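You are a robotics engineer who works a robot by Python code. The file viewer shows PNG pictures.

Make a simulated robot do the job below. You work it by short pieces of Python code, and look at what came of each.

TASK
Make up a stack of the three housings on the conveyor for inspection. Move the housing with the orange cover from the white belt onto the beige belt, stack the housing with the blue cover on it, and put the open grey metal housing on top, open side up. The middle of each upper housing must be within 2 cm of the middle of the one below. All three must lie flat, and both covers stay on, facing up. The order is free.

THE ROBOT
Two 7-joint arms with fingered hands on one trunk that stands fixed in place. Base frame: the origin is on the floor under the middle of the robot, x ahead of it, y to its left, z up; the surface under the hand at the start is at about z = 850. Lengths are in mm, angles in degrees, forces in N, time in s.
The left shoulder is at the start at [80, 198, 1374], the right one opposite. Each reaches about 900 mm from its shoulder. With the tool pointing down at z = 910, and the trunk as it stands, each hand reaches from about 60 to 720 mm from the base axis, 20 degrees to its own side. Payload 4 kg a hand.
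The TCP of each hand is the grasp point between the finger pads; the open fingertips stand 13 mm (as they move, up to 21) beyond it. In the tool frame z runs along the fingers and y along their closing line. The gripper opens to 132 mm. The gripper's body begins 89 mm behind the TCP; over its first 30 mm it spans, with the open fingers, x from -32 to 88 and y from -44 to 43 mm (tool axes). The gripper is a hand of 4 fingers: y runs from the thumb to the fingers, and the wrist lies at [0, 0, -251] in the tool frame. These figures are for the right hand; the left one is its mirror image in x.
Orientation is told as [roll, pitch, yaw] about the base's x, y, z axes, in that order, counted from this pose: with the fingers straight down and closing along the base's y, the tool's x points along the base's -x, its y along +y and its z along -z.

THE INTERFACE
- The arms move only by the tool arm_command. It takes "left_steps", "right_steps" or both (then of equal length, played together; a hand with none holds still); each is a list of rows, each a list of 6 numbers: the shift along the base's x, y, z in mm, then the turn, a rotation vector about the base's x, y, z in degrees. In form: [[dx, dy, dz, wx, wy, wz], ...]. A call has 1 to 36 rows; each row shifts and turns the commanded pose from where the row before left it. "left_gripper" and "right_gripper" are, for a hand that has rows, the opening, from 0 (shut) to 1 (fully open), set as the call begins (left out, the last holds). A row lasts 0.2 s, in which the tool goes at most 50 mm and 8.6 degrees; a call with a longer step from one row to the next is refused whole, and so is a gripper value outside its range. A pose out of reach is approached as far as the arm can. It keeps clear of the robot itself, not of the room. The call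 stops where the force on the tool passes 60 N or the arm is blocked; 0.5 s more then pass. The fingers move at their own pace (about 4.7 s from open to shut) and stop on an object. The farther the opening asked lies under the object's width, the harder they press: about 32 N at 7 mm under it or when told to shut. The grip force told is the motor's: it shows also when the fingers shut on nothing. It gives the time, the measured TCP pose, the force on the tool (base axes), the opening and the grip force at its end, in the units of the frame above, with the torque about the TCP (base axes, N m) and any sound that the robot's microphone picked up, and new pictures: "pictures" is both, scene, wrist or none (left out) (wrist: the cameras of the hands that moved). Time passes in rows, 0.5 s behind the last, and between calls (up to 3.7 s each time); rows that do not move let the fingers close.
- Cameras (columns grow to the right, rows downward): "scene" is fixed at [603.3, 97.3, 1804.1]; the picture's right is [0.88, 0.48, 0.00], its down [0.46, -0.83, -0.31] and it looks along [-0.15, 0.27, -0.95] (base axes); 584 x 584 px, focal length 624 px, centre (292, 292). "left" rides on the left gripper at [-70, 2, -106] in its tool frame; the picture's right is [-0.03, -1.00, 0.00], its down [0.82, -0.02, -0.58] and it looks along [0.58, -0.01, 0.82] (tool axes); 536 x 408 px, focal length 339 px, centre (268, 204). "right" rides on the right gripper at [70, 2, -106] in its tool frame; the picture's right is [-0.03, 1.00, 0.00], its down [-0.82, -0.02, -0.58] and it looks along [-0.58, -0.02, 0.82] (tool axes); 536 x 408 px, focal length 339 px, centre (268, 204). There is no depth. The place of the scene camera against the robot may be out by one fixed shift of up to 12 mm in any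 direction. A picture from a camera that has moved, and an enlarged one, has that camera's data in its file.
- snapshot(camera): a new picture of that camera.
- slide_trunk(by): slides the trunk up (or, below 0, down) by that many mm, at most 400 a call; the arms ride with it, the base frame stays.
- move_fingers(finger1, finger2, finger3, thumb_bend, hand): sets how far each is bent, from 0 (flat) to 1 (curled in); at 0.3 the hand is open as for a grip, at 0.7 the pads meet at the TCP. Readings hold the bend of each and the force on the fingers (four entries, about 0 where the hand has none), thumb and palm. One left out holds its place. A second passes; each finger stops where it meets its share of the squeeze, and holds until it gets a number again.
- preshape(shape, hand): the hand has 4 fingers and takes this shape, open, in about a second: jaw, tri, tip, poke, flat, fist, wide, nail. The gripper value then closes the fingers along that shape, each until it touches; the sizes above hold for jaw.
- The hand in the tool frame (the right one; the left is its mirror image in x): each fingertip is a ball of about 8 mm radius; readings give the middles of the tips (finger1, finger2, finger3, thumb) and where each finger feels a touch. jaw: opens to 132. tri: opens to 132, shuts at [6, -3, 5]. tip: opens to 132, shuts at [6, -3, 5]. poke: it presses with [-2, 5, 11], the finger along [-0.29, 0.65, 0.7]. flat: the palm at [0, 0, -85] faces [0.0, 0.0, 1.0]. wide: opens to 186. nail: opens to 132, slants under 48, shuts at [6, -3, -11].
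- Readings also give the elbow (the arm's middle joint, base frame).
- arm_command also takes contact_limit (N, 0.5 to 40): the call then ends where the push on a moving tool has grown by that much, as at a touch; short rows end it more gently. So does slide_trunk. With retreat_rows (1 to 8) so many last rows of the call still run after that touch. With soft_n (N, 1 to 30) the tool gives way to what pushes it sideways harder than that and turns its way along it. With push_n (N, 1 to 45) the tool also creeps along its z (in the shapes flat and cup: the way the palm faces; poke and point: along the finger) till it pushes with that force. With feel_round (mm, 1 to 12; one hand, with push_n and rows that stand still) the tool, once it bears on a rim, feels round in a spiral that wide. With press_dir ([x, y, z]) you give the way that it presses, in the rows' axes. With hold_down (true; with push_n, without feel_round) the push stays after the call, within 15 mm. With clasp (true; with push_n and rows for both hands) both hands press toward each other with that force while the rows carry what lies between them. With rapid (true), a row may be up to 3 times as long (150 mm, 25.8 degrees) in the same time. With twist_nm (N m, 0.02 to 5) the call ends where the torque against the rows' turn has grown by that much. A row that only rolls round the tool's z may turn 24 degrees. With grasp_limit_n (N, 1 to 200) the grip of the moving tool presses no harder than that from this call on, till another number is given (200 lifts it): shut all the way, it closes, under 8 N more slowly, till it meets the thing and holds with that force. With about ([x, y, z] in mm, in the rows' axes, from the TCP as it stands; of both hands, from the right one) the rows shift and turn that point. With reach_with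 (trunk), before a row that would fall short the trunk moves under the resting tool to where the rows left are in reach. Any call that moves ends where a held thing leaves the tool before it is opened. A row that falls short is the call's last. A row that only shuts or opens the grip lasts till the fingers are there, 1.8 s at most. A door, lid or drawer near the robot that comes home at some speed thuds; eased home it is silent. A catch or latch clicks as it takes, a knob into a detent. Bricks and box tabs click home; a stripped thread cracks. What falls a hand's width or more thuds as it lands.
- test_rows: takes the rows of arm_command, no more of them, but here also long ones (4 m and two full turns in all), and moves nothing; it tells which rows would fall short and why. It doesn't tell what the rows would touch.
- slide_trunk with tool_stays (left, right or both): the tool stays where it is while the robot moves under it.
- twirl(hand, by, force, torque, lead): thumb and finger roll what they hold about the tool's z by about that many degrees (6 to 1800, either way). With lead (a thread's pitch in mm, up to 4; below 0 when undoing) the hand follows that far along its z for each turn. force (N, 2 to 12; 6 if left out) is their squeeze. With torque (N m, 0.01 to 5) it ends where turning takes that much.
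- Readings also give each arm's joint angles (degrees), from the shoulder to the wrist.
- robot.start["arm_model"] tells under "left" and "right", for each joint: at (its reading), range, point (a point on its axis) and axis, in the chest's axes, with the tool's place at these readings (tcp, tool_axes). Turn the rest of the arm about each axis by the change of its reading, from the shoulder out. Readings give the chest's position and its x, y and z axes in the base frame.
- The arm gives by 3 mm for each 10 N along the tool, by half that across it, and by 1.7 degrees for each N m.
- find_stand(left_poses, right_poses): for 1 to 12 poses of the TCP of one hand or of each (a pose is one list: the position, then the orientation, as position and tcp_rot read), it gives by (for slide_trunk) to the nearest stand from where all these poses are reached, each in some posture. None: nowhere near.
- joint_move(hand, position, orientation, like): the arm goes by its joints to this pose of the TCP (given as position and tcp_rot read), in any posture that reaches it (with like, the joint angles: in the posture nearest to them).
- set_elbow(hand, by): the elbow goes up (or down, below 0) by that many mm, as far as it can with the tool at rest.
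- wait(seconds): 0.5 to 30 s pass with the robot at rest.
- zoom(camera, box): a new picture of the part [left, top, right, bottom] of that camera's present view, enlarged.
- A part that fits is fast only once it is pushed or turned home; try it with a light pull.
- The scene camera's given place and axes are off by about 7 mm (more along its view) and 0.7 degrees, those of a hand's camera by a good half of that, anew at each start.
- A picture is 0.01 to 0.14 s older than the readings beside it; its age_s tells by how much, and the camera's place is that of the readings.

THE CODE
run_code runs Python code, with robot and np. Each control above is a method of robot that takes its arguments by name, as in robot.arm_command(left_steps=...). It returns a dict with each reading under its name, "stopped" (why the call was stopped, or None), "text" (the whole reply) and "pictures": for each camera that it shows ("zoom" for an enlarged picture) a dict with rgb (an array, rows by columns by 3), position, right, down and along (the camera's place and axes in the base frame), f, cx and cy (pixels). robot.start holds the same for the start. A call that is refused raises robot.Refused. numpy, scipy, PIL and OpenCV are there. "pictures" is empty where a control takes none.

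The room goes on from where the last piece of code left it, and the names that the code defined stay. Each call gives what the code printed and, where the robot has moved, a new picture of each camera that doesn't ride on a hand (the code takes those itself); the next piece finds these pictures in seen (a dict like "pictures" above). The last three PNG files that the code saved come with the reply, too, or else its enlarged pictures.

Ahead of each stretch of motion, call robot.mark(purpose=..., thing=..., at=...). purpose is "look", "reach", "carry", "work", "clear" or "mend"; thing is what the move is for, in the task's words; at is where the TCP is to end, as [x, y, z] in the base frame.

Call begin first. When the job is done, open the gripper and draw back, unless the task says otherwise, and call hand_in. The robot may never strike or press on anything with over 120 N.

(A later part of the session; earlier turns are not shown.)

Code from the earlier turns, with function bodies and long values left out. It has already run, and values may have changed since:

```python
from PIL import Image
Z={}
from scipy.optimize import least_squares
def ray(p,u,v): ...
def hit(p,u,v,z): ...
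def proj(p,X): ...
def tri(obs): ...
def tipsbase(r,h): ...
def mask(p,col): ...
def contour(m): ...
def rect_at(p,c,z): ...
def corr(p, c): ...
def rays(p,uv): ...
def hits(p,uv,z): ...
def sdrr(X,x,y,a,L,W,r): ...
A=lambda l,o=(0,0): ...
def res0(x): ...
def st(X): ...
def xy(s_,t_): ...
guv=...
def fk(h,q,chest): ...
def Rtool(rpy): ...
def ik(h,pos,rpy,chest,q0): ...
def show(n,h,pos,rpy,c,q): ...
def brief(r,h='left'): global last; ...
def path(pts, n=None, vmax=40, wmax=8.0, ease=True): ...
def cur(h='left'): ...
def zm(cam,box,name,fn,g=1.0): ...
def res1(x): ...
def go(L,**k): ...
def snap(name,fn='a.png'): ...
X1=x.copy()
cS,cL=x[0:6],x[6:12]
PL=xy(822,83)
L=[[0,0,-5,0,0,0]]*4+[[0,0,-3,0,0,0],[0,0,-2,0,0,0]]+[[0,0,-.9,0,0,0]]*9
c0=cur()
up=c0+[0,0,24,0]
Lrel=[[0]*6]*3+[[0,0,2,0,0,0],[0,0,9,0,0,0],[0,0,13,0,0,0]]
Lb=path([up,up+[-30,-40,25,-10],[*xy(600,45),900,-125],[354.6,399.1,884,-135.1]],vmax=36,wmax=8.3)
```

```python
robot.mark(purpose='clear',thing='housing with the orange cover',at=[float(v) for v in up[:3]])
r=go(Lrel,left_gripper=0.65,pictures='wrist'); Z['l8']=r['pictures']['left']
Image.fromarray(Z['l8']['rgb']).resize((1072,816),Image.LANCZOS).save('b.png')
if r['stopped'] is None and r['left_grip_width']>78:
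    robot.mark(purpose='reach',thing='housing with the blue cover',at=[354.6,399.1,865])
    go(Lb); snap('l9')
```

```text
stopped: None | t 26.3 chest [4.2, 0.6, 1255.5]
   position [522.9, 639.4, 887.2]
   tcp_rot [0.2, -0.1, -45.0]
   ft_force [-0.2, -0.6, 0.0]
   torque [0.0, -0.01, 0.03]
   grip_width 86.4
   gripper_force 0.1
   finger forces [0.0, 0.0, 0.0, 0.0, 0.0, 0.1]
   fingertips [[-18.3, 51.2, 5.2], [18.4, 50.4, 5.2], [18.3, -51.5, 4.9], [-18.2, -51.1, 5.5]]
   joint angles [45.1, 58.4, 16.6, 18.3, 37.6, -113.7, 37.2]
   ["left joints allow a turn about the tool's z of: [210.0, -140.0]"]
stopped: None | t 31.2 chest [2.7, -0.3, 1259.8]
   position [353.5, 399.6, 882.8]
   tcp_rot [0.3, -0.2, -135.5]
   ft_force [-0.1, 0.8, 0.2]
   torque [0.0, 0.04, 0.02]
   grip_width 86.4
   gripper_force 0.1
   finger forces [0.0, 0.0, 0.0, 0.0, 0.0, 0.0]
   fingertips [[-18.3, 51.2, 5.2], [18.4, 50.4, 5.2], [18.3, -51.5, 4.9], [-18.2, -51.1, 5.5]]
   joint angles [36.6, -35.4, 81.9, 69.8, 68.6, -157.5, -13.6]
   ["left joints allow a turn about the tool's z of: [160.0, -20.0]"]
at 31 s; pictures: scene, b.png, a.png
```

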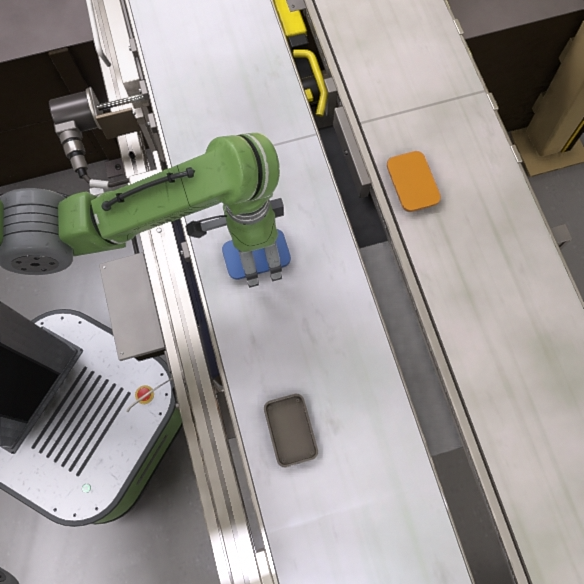

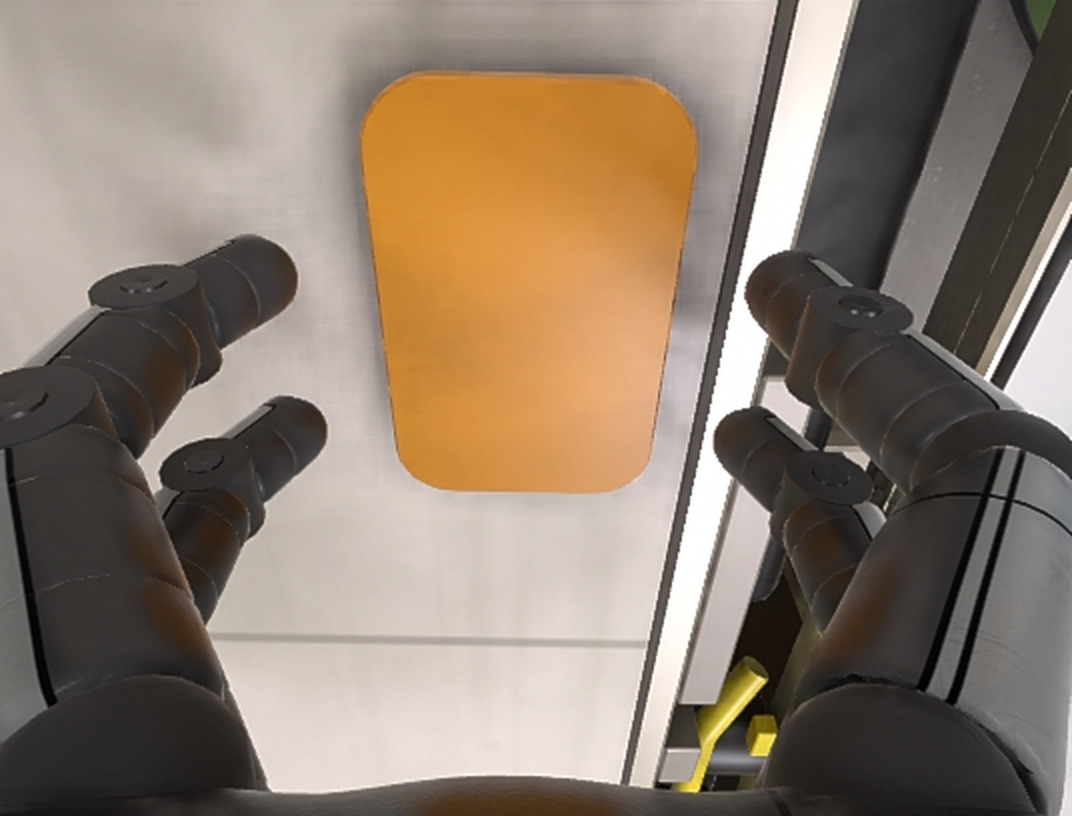

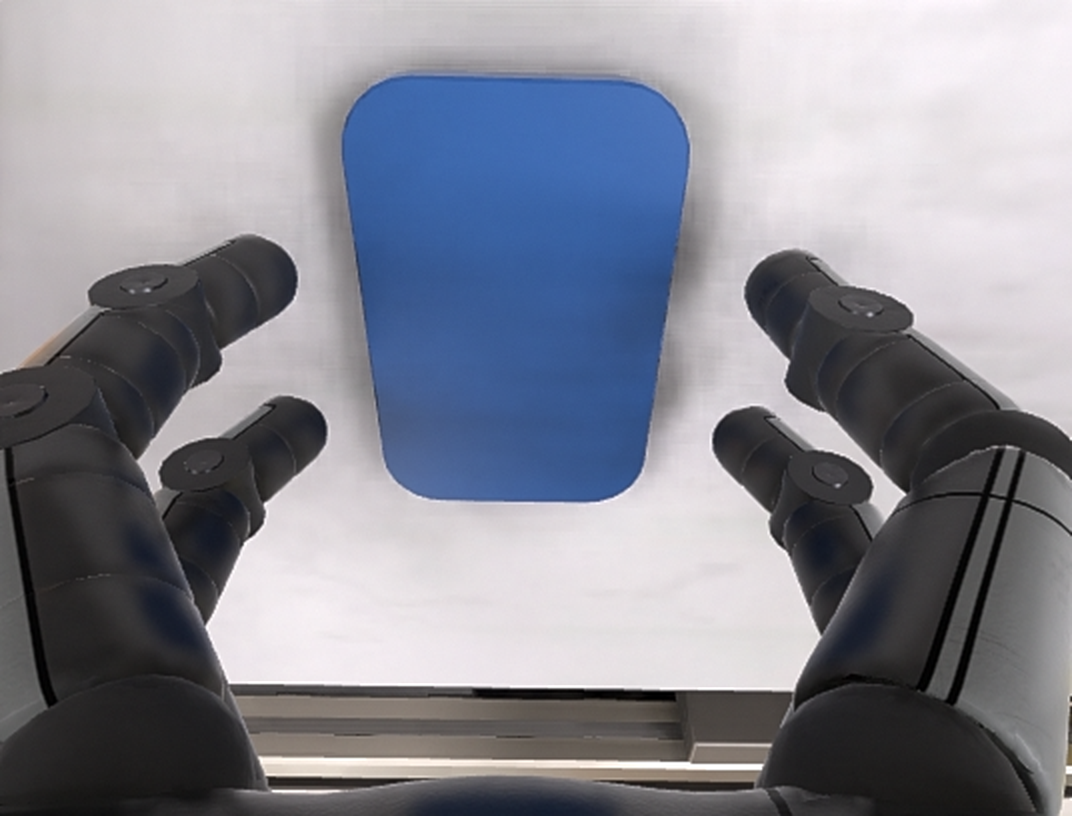

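```python
def fitcov(p,col,g,cc=None):
    c=contour(mask(p,col))[::6]+.5; q=corr(p,cL if cc is None else cc)
    so=least_squares(lambda v:sdrr(hits(q,c,v[3]),*v[:3],*X1[27:30]),g,loss='soft_l1',f_scale=.3); return so.x,np.abs(so.fun).mean()
print('orange before',fitcov(Z['l2'],'orange',[467,285,45,862]))
print('orange placed',fitcov(Z['l8'],'orange',[*PL,-45,862]))
b,e=fitcov(Z['l9'],'blue',[355,399,45,862]); print('blue',b,e)
d=(b[:2]-cur()[:2])/3; print(d*3)
if np.abs(d).max()<2:
    L=[[float(d[0]),float(d[1]),-4.8,0,0,.1]]*3+[[0,0,-1.8,0,0,0]]+[[0,0,-.8,0,0,0]]*7
    r=go(L,contact_limit=2.5)
    if r and r['stopped'] and 861<r['left_position'][2]<866.5:
        r=robot.arm_command(left_steps=[[0,0,0.3,0,0,0]]+[[0]*6]*4,left_gripper=0.0,grasp_limit_n=14); brief(r)
snap('l10');
```

```text
orange before (array([467.55, 285.13,  44.71, 861.22]), np.float64(0.20428465519091427))
orange placed (array([521.32, 640.96, -45.95, 860.5 ]), np.float64(1.6699086184316567))
blue [355.01 398.33  44.76 861.55] 0.17690072593370712
[ 1.51 -1.27]
stopped: stopped in row 11 (left hand): the force on the tool changed by as much as was asked; the commanded pose now lies on the row's line, as far along as the tool got | t 34.0 chest [2.8, -0.2, 1259.8]
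   position [356.2, 397.8, 864.2]
   tcp_rot [0.2, -0.2, -135.5]
   ft_force [-0.1, -0.2, 0.8]
   torque [-0.02, -0.02, 0.0]
   grip_width 85.6
   gripper_force 0.1
   finger forces [0.0, 0.1, 0.0, 0.0, 0.0, 0.0]
   fingertips [[-18.3, 51.2, 5.2], [18.4, 50.4, 5.2], [18.3, -51.5, 4.9], [-18.2, -51.1, 5.5]]
   joint angles [36.3, -33.3, 75.9, 72.4, 65.3, -153.8, -16.5]
   ["left joints allow a turn about the tool's z of: [160.0, -70.0]", "stopped in row 11 (left hand): the force on the tool changed by as much as was asked; the commanded pose now lies on the row's line, as far along as the tool got"]
stopped: None | t 36.4 chest [2.7, -0.5, 1259.8]
   position [356.3, 397.7, 864.3]
   tcp_rot [0.1, -0.1, -135.0]
   ft_force [0.3, 0.5, 2.2]
   torque [0.01, -0.03, -0.02]
   grip_width 61.7
   gripper_force 13.6
   finger forces [13.0, 13.1, 13.5, 0.0, 12.0, 0.1]
   fingertips [[-18.0, 38.0, 5.4], [17.1, 38.2, 4.6], [17.5, -39.0, 4.9], [-18.3, -38.8, 5.4]]
   joint angles [36.3, -33.3, 76.0, 72.3, 65.2, -153.7, -16.2]
   ['left_mean force: [0.26, -0.2, 1.95]', 'left_touch: [[-17.8, 33.2, 4.8], [19.2, 33.5, 6.5], [18.5, -33.9, 6.2], [-17.6, -33.9, 4.9]]', 'right_mean force: [0.12, 0.17, -0.24]', "left joints allow a turn about the tool's z of: [160.0, -60.0]"]
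at 36 s; pictures: scene, a.png
```

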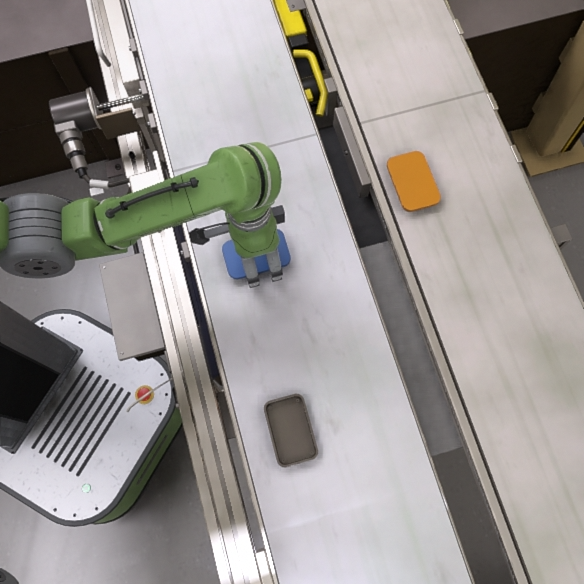

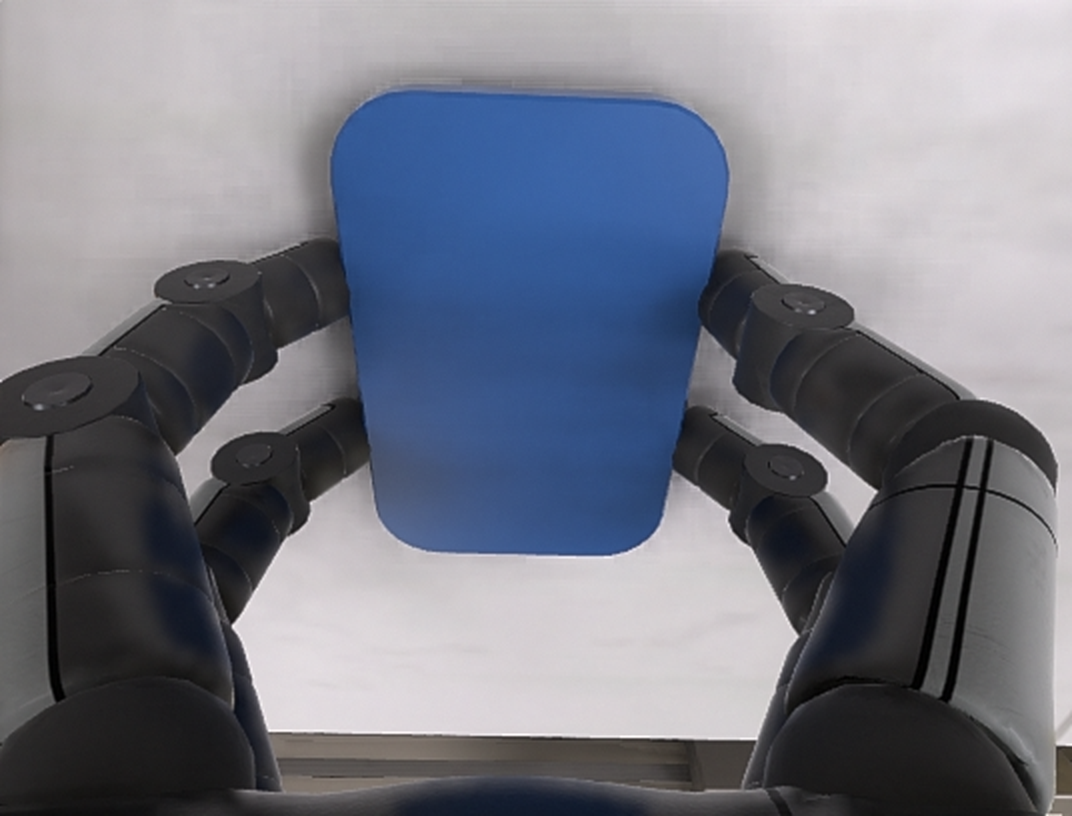

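```python
ST=np.array([522.8,639.2])
robot.mark(purpose='carry',thing='housing with the blue cover',at=[522.8,639.2,876])
L0=[[0,0,2,0,0,0],[0.5,0.5,6,0,0,0],[2,2,8,0,0,0]]
c0=cur()+[2.5,2.5,16,0]
L=L0+path([c0,[*xy(590,40),915,-122],[*xy(780,75),925,-60],[*ST,894,-45.0]],vmax=32,wmax=7.5)+[[0]*6]*2; print(len(L))
go(L); snap('l11');
```

```text
25
stopped: None | t 42.2 chest [3.3, 0.7, 1257.0]
   position [522.3, 639.8, 893.5]
   tcp_rot [-0.1, -0.1, -45.1]
   ft_force [-0.1, -0.5, -1.3]
   torque [0.01, -0.02, 0.02]
   grip_width 61.7
   gripper_force 13.8
   finger forces [12.4, 12.4, 12.8, 0.0, 12.0, 0.0]
   fingertips [[-18.0, 38.0, 5.4], [17.1, 38.2, 4.6], [17.5, -39.0, 4.9], [-18.3, -38.8, 5.4]]
   joint angles [45.1, 58.9, 20.0, 12.9, 36.7, -111.9, 36.2]
   ['left_mean force: [-0.06, 0.15, -0.86]', 'left_touch: [[-17.4, 32.9, 4.9], [18.6, 32.9, 5.5], [18.1, -34.5, 4.8], [-18.0, -34.0, 5.3]]', 'right_mean force: [-0.16, 0.2, -0.4]', "left joints allow a turn about the tool's z of: [210.0, -140.0]"]
at 42 s; pictures: scene, a.png
```

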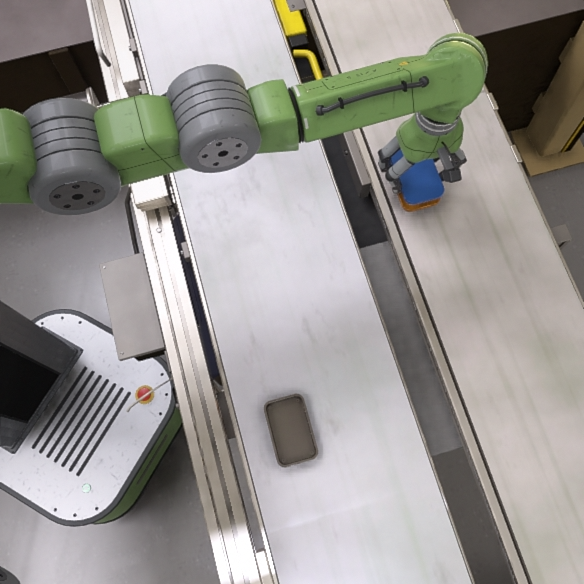

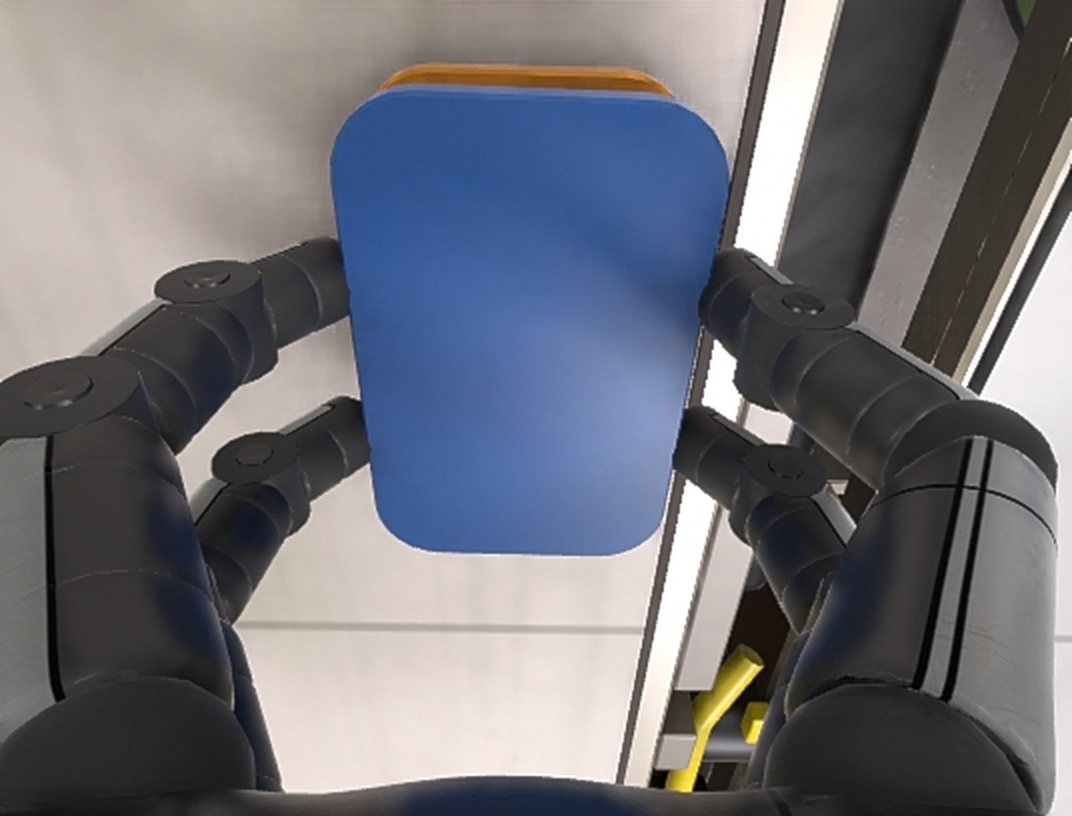

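```python
L=[[0,0,-4.5,0,0,.1]]*3+[[0,0,-2,0,0,0]]+[[0,0,-.9,0,0,0]]*8
go(L,contact_limit=3); snap('l12');
# grey housing from the scene camera
zm('scene',[241,380,341,480],'grey2','b.png')
Xg=hits(corr(Z['grey'],cS),guv,860)
G=least_squares(lambda q:sdrr(Xg,*q),[550,180,-45,100,65,12]).x; print(G)
```

```text
stopped: stopped in row 8 (left hand): the force on the tool changed by as much as was asked; the commanded pose now lies on the row's line, as far along as the tool got | t 44.3 chest [3.2, 0.6, 1257.0]
   position [523.5, 638.9, 878.0]
   tcp_rot [-0.2, -0.1, -44.5]
   ft_force [-0.1, 1.6, 0.5]
   torque [0.0, -0.04, 0.03]
   grip_width 61.7
   gripper_force 14.6
   finger forces [12.6, 12.3, 12.7, 0.0, 12.0, 0.0]
   fingertips [[-18.0, 38.0, 5.4], [17.1, 38.2, 4.6], [17.5, -39.0, 4.9], [-18.3, -38.8, 5.4]]
   joint angles [45.1, 60.5, 15.8, 13.3, 35.1, -108.9, 35.2]
   ['left_touch: [[-17.5, 32.6, 4.9], [17.8, 33.6, 4.5], [17.5, -33.7, 4.4], [-18.3, -34.3, 4.1]]', "left joints allow a turn about the tool's z of: [210.0, -140.0]", "stopped in row 8 (left hand): the force on the tool changed by as much as was asked; the commanded pose now lies on the row's line, as far along as the tool got"]
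[538.79 179.4  -45.91 100.05  62.1   12.61]
at 44 s; pictures: scene, a.png, b.png
```

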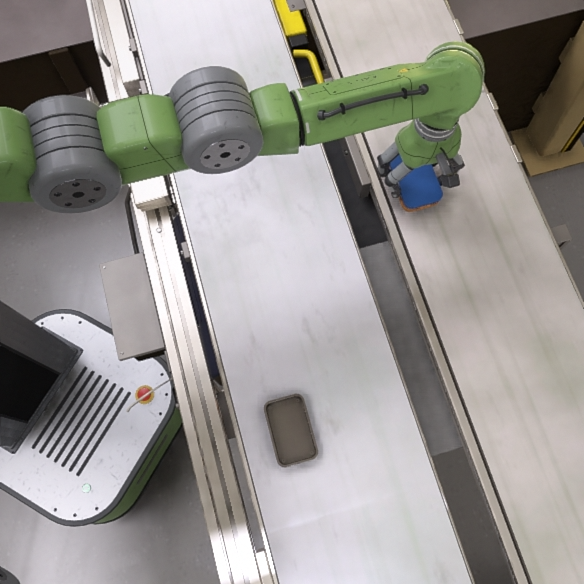

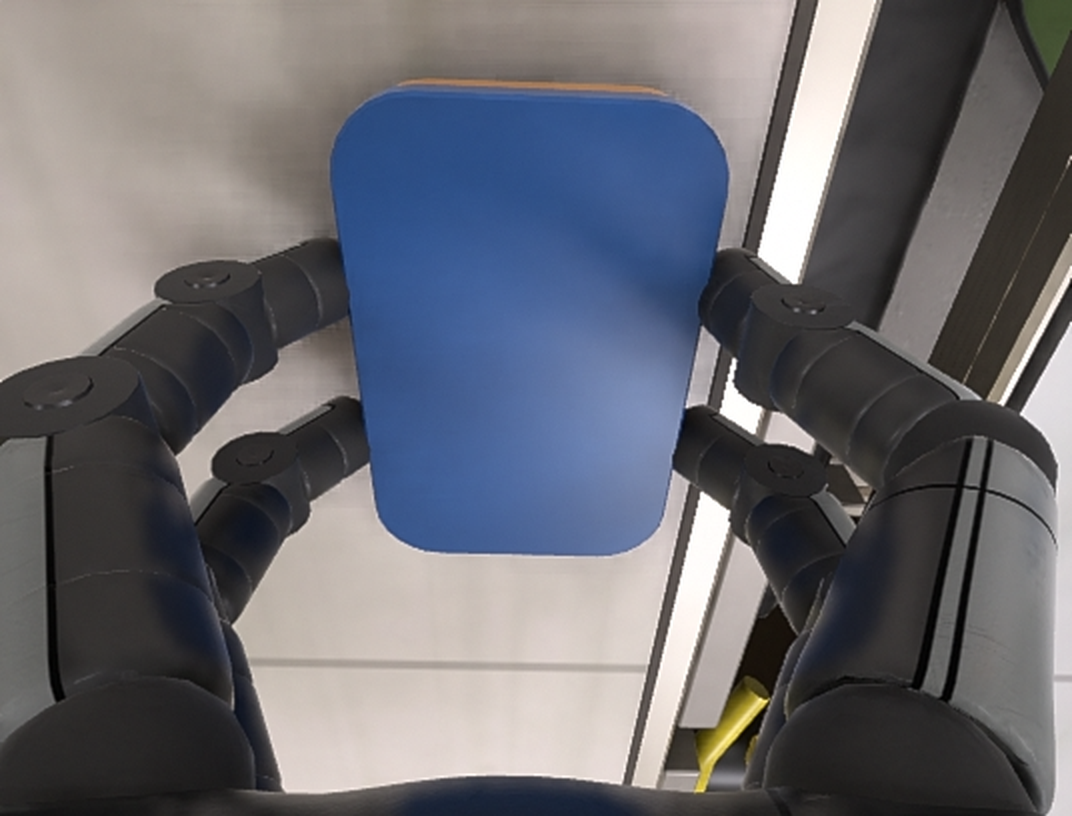

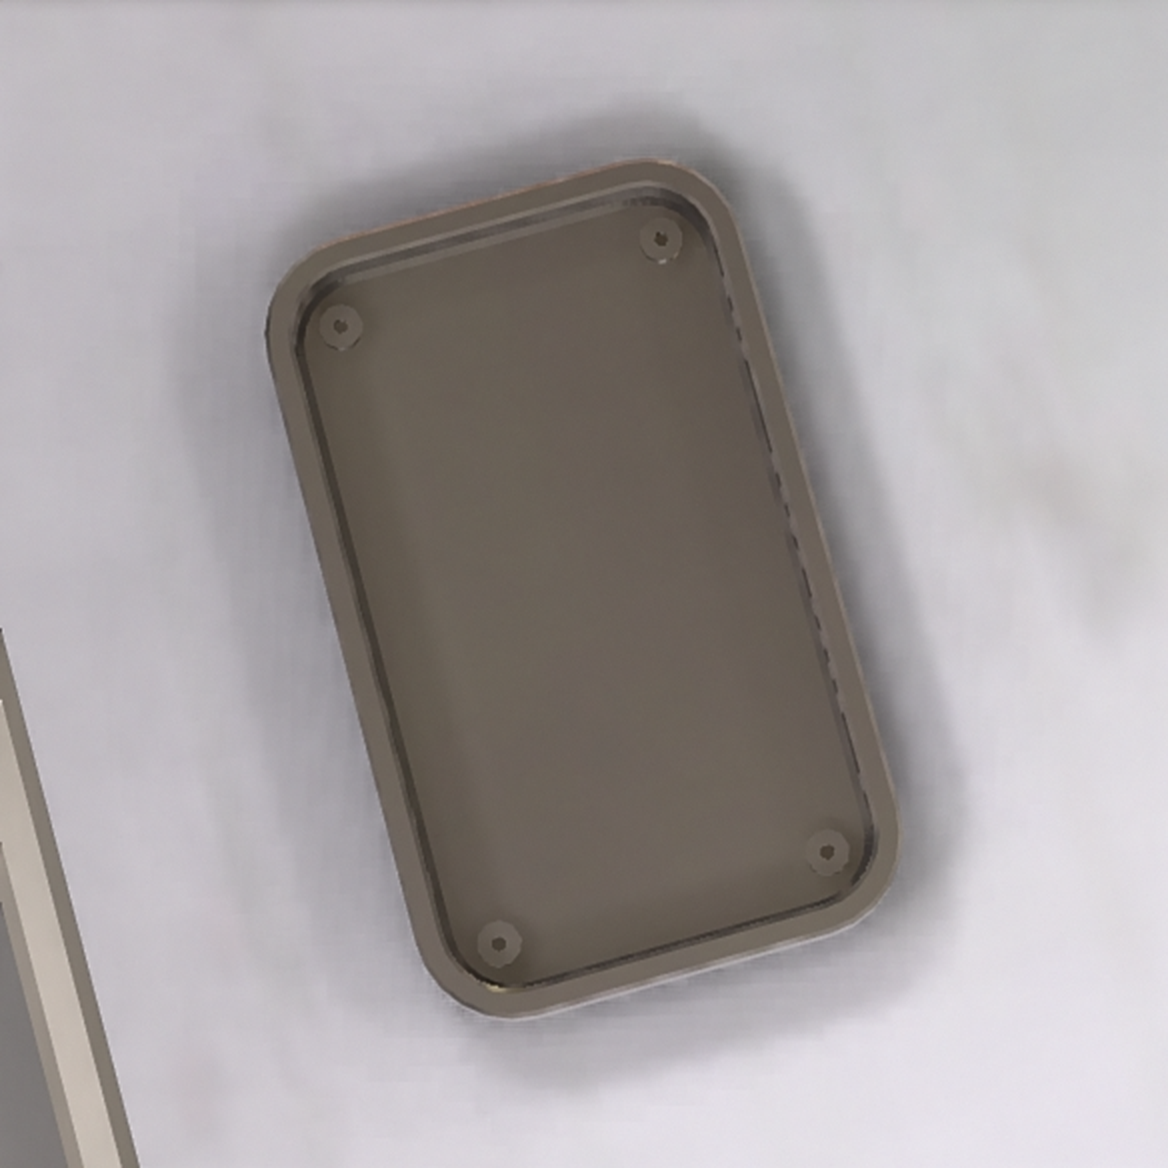

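```python
c0=cur(); up=c0+[0,0,24,0]
Lg=path([up,up+[-2,-60,20,0],[537,230,905,-45.8],[G[0],G[1],883,G[2]]],vmax=40)
t=robot.test_rows(left_steps=Lrel+Lg+[[0,0,-19,0,0,0]]); print(len(Lg),t['text'])
if 'every row is in reach' in t['text']:
    robot.mark(purpose='clear',thing='housing with the blue cover',at=[float(v) for v in up[:3]])
    r=go(Lrel,left_gripper=0.63,pictures='wrist'); Z['l13']=r['pictures']['left']
    Image.fromarray(Z['l13']['rgb']).resize((1072,816),Image.LANCZOS).save('b.png')
    if r['stopped'] is None and r['left_grip_width']>78:
        robot.mark(purpose='reach',thing='open grey metal housing',at=[float(G[0]),float(G[1]),864.5])
        go(Lg); snap('l14')
    print(fitcov(Z['l13'],'blue',[*PL,-45,875]))
```

```text
20 every row is in reach
left fingertips at the last pose, as now bent (base frame): [[578.0, 194.0, 858.0], [553.0, 220.0, 858.0], [497.0, 167.0, 858.0], [522.0, 141.0, 858.0]]
stopped: None | t 46.7 chest [4.4, 1.9, 1255.4]
   position [523.7, 640.2, 900.6]
   tcp_rot [-0.2, -0.1, -44.5]
   ft_force [-0.7, -0.3, 0.7]
   torque [-0.05, -0.01, -0.01]
   grip_width 82.4
   gripper_force 0.1
   finger forces [0.0, 0.0, 0.0, 0.1, 0.0, 0.0]
   fingertips [[-17.9, 49.0, 6.0], [17.7, 50.0, 6.3], [18.2, -48.4, 5.2], [-18.1, -49.5, 6.2]]
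   joint angles [45.1, 59.3, 18.5, 16.2, 38.4, -115.2, 38.5]
   ["left joints allow a turn about the tool's z of: [210.0, -130.0]"]
stopped: None | t 51.7 chest [3.9, -0.5, 1254.6]
   position [537.1, 180.8, 881.6]
   tcp_rot [-0.1, 0.2, -46.1]
   ft_force [0.1, 0.0, -0.6]
   torque [0.0, -0.03, -0.01]
   grip_width 82.5
   gripper_force 0.1
   finger forces [0.1, 0.0, 0.1, 0.1, 0.0, 0.0]
   fingertips [[-17.9, 49.0, 6.0], [17.7, 50.0, 6.3], [18.2, -48.4, 5.2], [-18.1, -49.5, 6.2]]
   joint angles [-2.2, -6.9, 85.9, 26.0, 48.7, -132.7, 94.9]
   ["left joints allow a turn about the tool's z of: [290.0, -80.0]"]
(array([521.58, 639.16, -45.81, 874.43]), np.float64(0.5090934100373362))
at 52 s; pictures: scene, b.png, a.png
```

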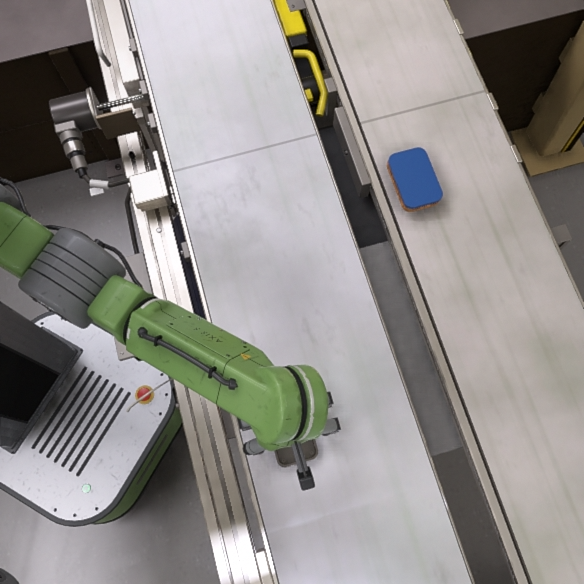

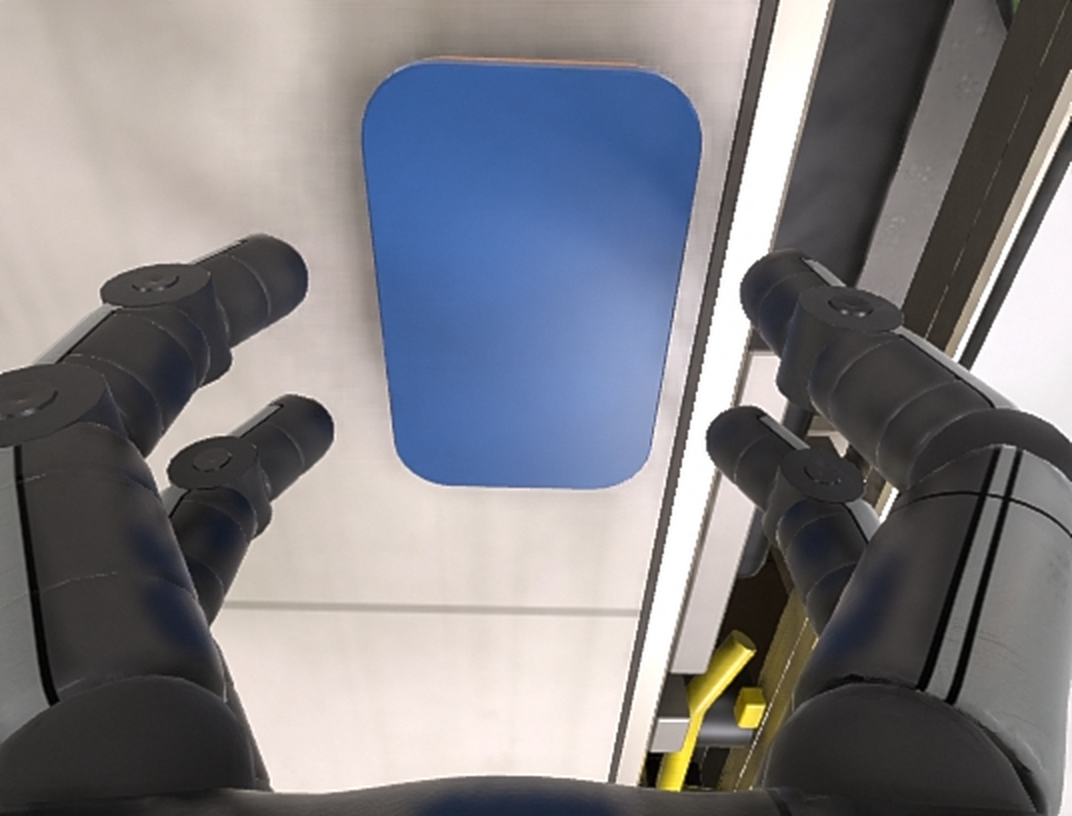

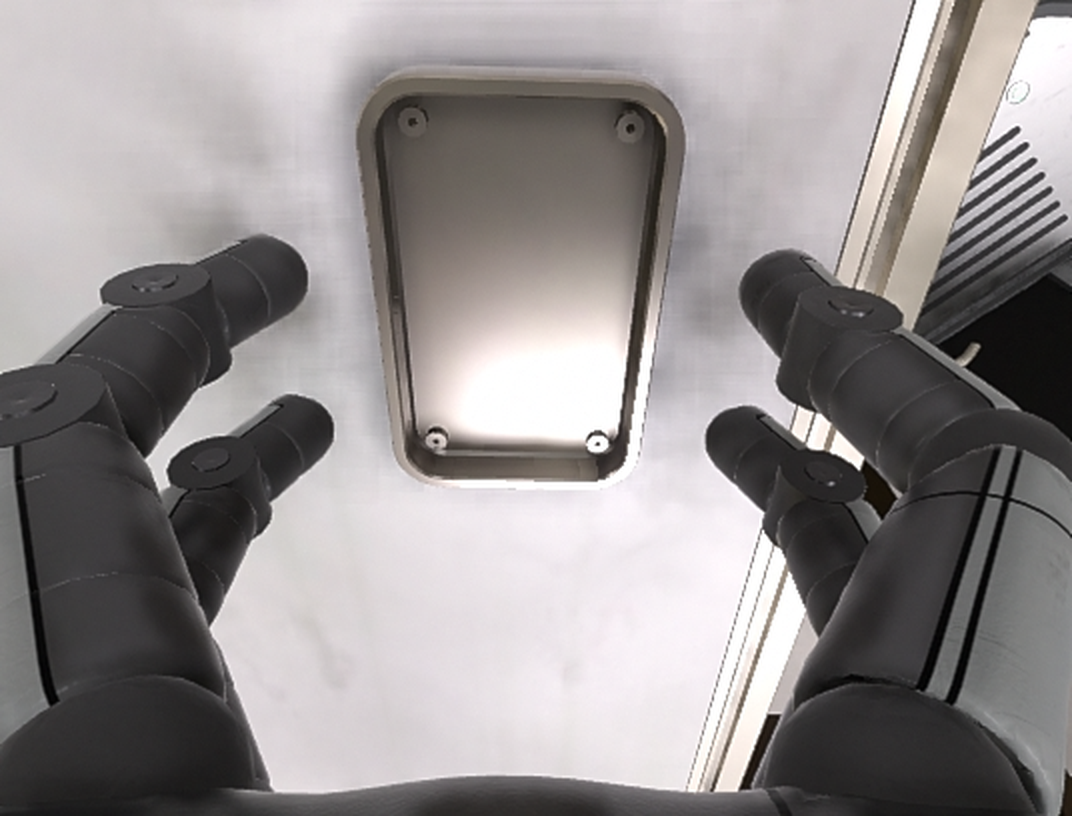

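```python
uv=A([(357,140),(366,105),(405,77),(520,79),(635,83),(675,108),(686,150),(662,305),(638,460),(626,482),(598,491),(520,490),(435,487),(406,476),(394,452),(375,295)])/2
so=least_squares(lambda v:sdrr(hits(corr(Z['l14'],cL),uv,v[3]),*v[:3],*G[3:]),[*G[:3],860]); g=so.x; print(g,np.abs(so.fun).max())
d=(g[:2]+[-1,1]-cur()[:2])/3; print(d*3)
if np.abs(d).max()<2:
    L=[[float(d[0]),float(d[1]),-4.5,0,0,.1]]*3+[[0,0,-1.8,0,0,0]]+[[0,0,-.8,0,0,0]]*8
    r=go(L,contact_limit=2.5)
    if r and r['stopped'] and 861<r['left_position'][2]<866.5:
        r=robot.arm_command(left_steps=[[0]*6]*5,left_gripper=0.0,grasp_limit_n=12); brief(r)
snap('l15');
```

```text
[538.81 181.01 -46.32 860.91] 0.8002857870458744
[0.71 1.21]
stopped: stopped in row 10 (left hand): the force on the tool changed by as much as was asked; the commanded pose now lies on the row's line, as far along as the tool got | t 54.1 chest [4.0, -0.5, 1254.6]
   position [539.5, 181.3, 865.3]
   tcp_rot [0.0, 0.2, -46.1]
   ft_force [0.4, 1.0, 0.3]
   torque [0.04, 0.0, -0.01]
   grip_width 82.6
   gripper_force 0.0
   finger forces [0.1, 0.0, 0.0, 0.0, 0.0, 0.1]
   fingertips [[-18.1, 50.2, 6.8], [17.7, 50.0, 6.3], [18.2, -48.4, 5.2], [-18.1, -49.5, 6.2]]
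   joint angles [-2.0, -7.0, 83.2, 27.1, 46.7, -129.7, 92.7]
   ["left joints allow a turn about the tool's z of: [290.0, -80.0]", "stopped in row 10 (left hand): the force on the tool changed by as much as was asked; the commanded pose now lies on the row's line, as far along as the tool got"]
stopped: None | t 56.5 chest [3.6, -0.6, 1254.6]
   position [538.2, 183.2, 863.6]
   tcp_rot [-0.1, 0.2, -46.1]
   ft_force [-1.2, -0.4, 1.1]
   torque [-0.04, 0.02, 0.01]
   grip_width 57.0
   gripper_force 12.3
   finger forces [11.1, 10.9, 11.6, 0.0, 10.7, 0.1]
   fingertips [[-18.3, 36.9, 4.9], [17.4, 36.8, 4.9], [18.4, -36.1, 5.5], [-18.3, -35.6, 5.0]]
   joint angles [-2.0, -7.3, 83.4, 27.2, 46.8, -129.7, 92.7]
   ['left_mean force: [-0.03, -0.04, 1.51]', 'left_touch: [[-19.2, 32.2, 5.2], [17.5, 31.9, 5.4], [18.5, -30.9, 5.8], [-17.5, -31.5, 5.0]]', 'right_mean force: [-0.01, -0.02, -0.06]', "left joints allow a turn about the tool's z of: [290.0, -80.0]"]
at 57 s; pictures: scene, a.png
```

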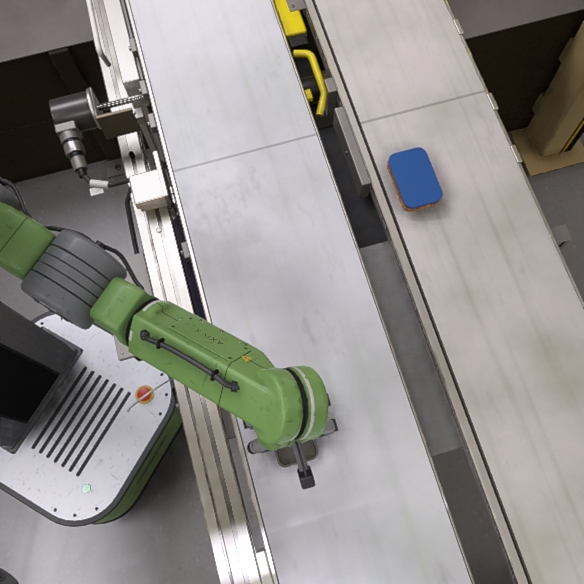

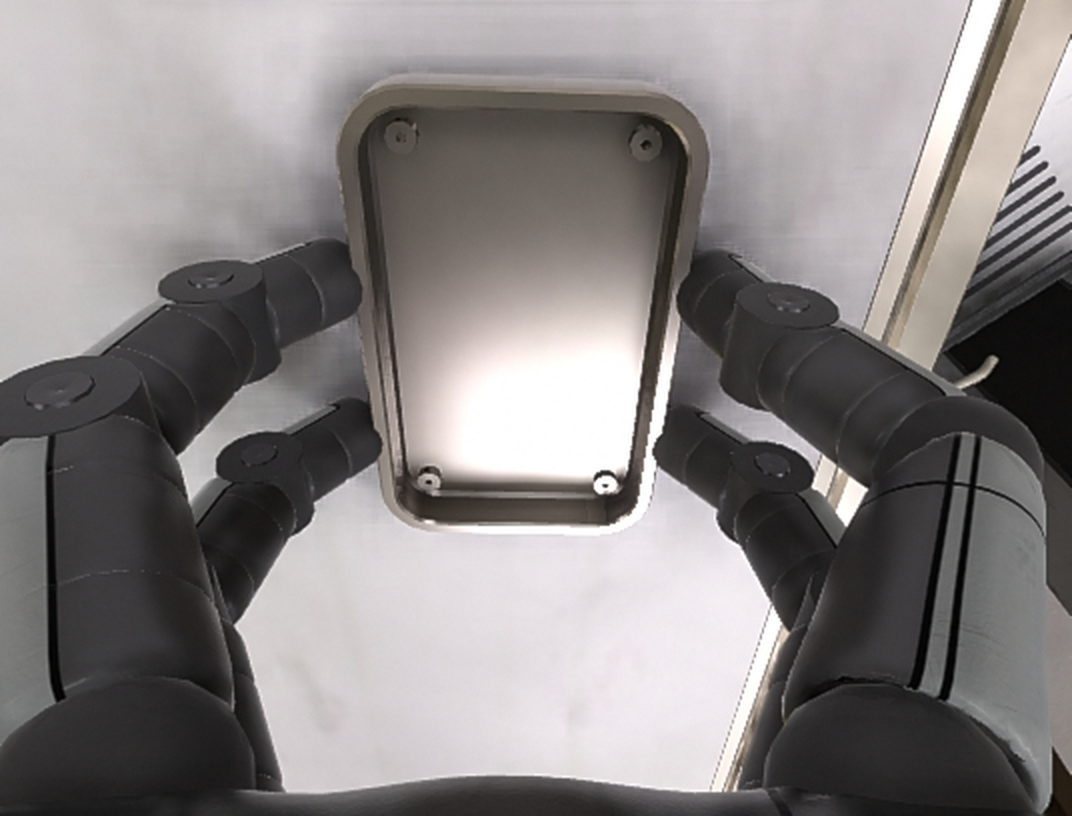

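```python
uv=A([(336,160),(347,118),(392,87),(520,89),(650,93),(697,120),(711,168),(683,335),(653,500),(640,524),(606,535),(520,533),(428,530),(394,517),(382,487),(366,360)])/2
so=least_squares(lambda v:sdrr(hits(corr(Z['l15'],cL),uv,v[3]),*v[:3],*G[3:]),[*G[:3],860]); g=so.x; off=g[:2]-cur()[:2]; print(g,off)
T=np.array([521.6,639.4])-off; print(T)
robot.mark(purpose='carry',thing='open grey metal housing',at=[float(T[0]),float(T[1]),891])
L0=[[0,0,2,0,0,0],[0,0.5,6,0,0,0],[0,3,8,0,0,0]]
c0=cur()+[0,3.5,16,0]
L=L0+path([c0,[538,280,915,-46],[524,590,940,-45.6],[*T,909,-45.4]],vmax=36)+[[0]*6]*2; print(len(L))
go(L); snap('l16');
```

```text
[539.07 181.   -46.33 860.77] [ 0.87 -2.2 ]
[520.73 641.6 ]
26
stopped: None | t 62.6 chest [4.8, 1.2, 1251.6]
   position [521.1, 639.6, 908.9]
   tcp_rot [0.3, 0.2, -45.3]
   ft_force [-0.1, 0.2, -0.7]
   torque [-0.02, -0.02, 0.02]
   grip_width 57.1
   gripper_force 12.0
   finger forces [10.2, 11.0, 10.6, 0.0, 10.5, 0.0]
   fingertips [[-18.3, 36.9, 4.9], [17.4, 36.8, 4.9], [18.4, -36.1, 5.5], [-18.3, -35.6, 5.0]]
   joint angles [45.2, 56.7, 24.5, 14.6, 39.2, -117.2, 38.9]
   ['left_mean force: [0.05, 0.06, -0.53]', 'left_touch: [[-17.9, 31.9, 5.8], [18.0, 32.0, 4.7], [17.9, -30.6, 4.8], [-18.3, -31.1, 4.8]]', 'right_mean force: [-0.14, -0.03, -0.13]', "left joints allow a turn about the tool's z of: [210.0, -130.0]"]
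at 63 s; pictures: scene, a.png
```

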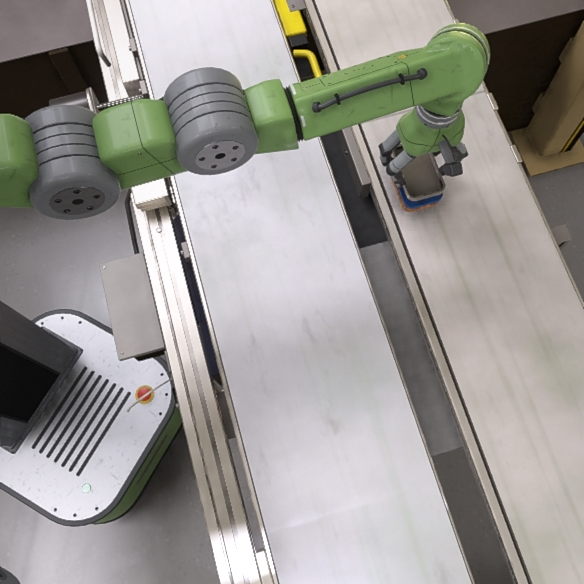

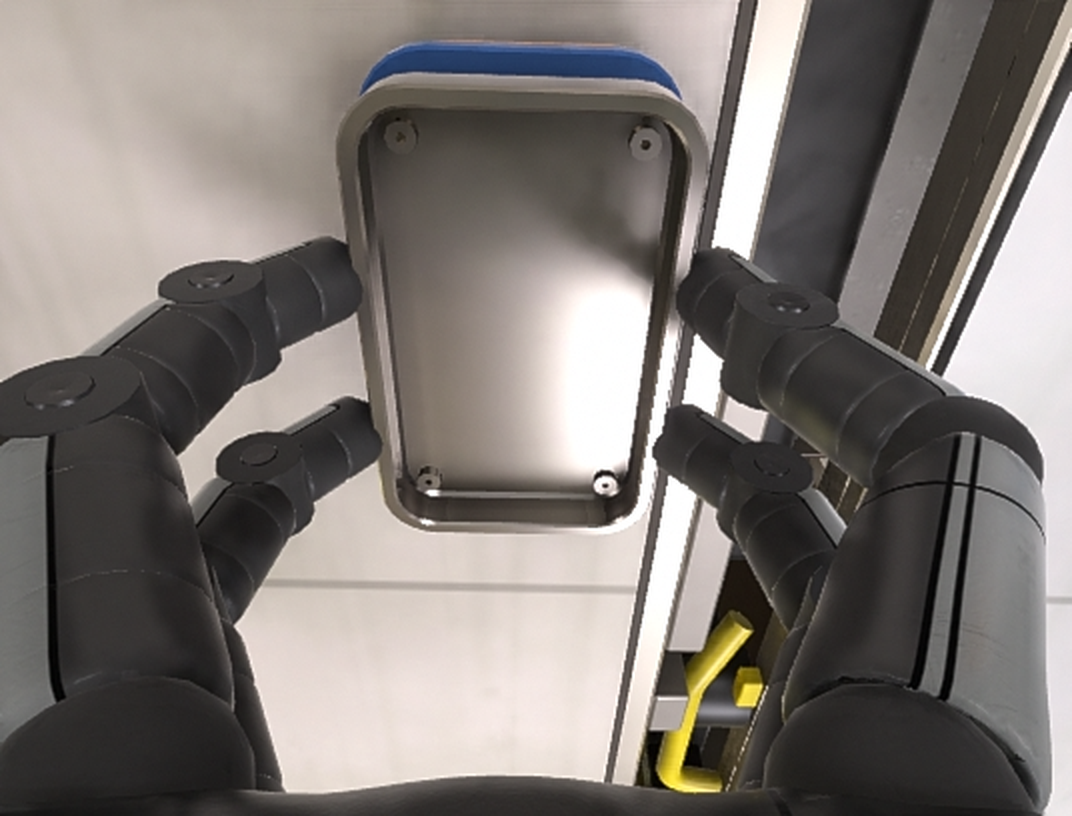

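```python
L=[[0,0.2,-4.3,0,0,0]]*3+[[0,0,-2,0,0,0]]+[[0,0,-.8,0,0,0]]*9
go(L,contact_limit=2.5); snap('l17');
```

```text
stopped: stopped in row 13 (left hand): the force on the tool changed by as much as was asked; the commanded pose now lies on the row's line, as far along as the tool got | t 65.7 chest [4.8, 1.2, 1251.6]
   position [521.8, 641.2, 891.6]
   tcp_rot [0.2, 0.1, -45.3]
   ft_force [-0.4, 0.6, 0.2]
   torque [0.0, 0.02, 0.0]
   grip_width 57.1
   gripper_force 12.1
   finger forces [10.5, 11.2, 11.0, 0.0, 10.7, 0.0]
   fingertips [[-18.3, 36.9, 4.9], [17.4, 36.8, 4.9], [18.4, -36.1, 5.5], [-18.3, -35.6, 5.0]]
   joint angles [45.2, 57.9, 20.5, 15.1, 37.5, -113.8, 37.2]
   ['left_touch: [[-18.2, 32.3, 4.5], [17.5, 32.5, 5.3], [17.8, -30.9, 6.0], [-18.2, -31.0, 5.2]]', "left joints allow a turn about the tool's z of: [210.0, -140.0]", "stopped in row 13 (left hand): the force on the tool changed by as much as was asked; the commanded pose now lies on the row's line, as far along as the tool got"]
at 66 s; pictures: scene, a.png
```

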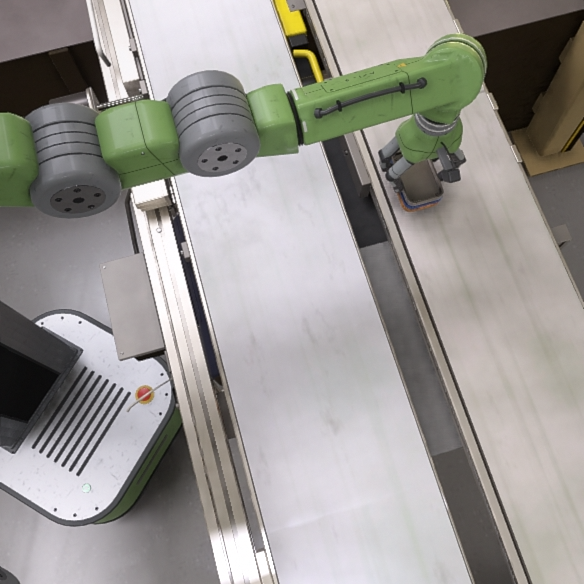

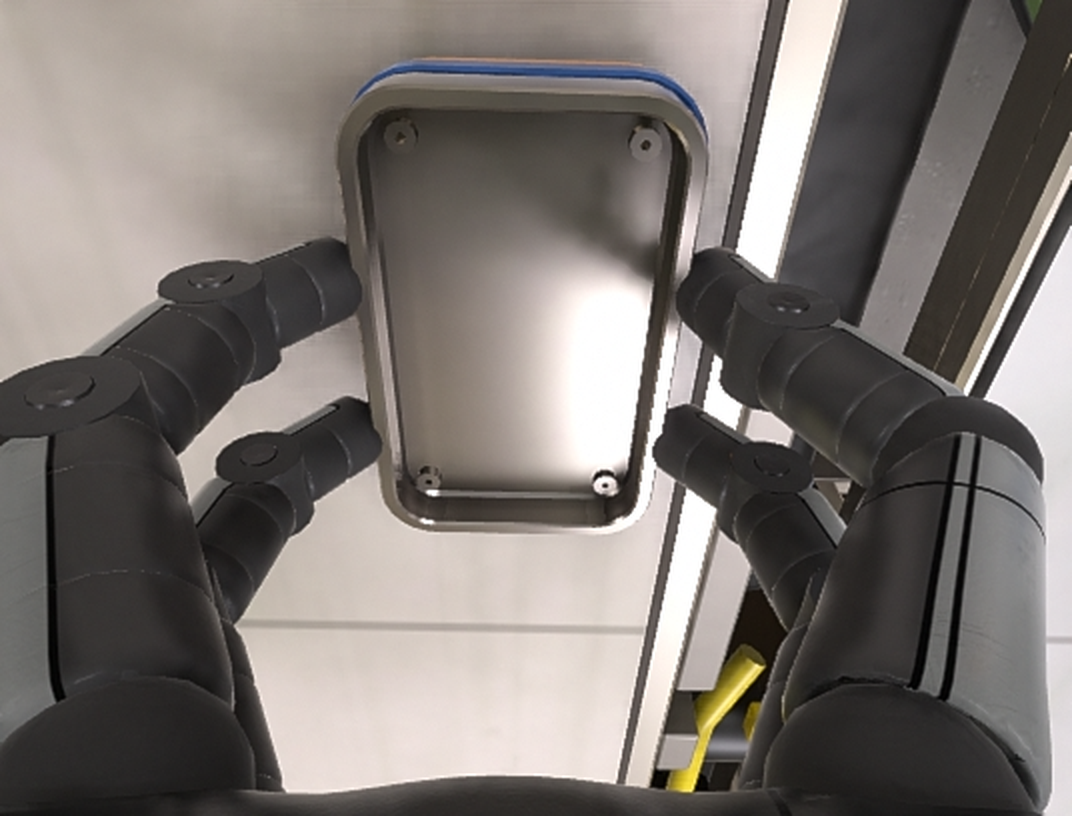

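```python
c0=cur(); up=c0+[0,0,24,0]; E=[*xy(715,-60),975,-45.3]
L=Lrel+[[-2,-4,16,0,0,0]]+path([up+[-2,-4,16,0],up+[-4,-50,55,0],E],vmax=36)
robot.mark(purpose='clear',thing='open grey metal housing',at=[float(v) for v in E[:3]])
go(L,left_gripper=1.0); snap('l18'); zm('scene',[368,128,466,226],'final','b.png');
```

```text
stopped: None | t 71.5 chest [3.6, 1.0, 1254.3]
   position [548.5, 463.4, 973.7]
   tcp_rot [-0.1, -0.1, -45.2]
   ft_force [0.1, 0.5, 0.4]
   torque [-0.02, 0.02, 0.02]
   grip_width 131.8
   gripper_force 0.0
   finger forces [0.1, 0.0, 0.0, 0.1, 0.0, 0.0]
   fingertips [[-18.7, 74.8, 4.8], [18.4, 74.6, 4.7], [17.6, -74.4, 5.9], [-17.7, -73.7, 5.4]]
   joint angles [29.8, 25.6, 71.2, 12.9, 55.0, -141.2, 69.9]
   ["left joints allow a turn about the tool's z of: [260.0, -100.0]"]
at 72 s; pictures: scene, a.png, b.png
```

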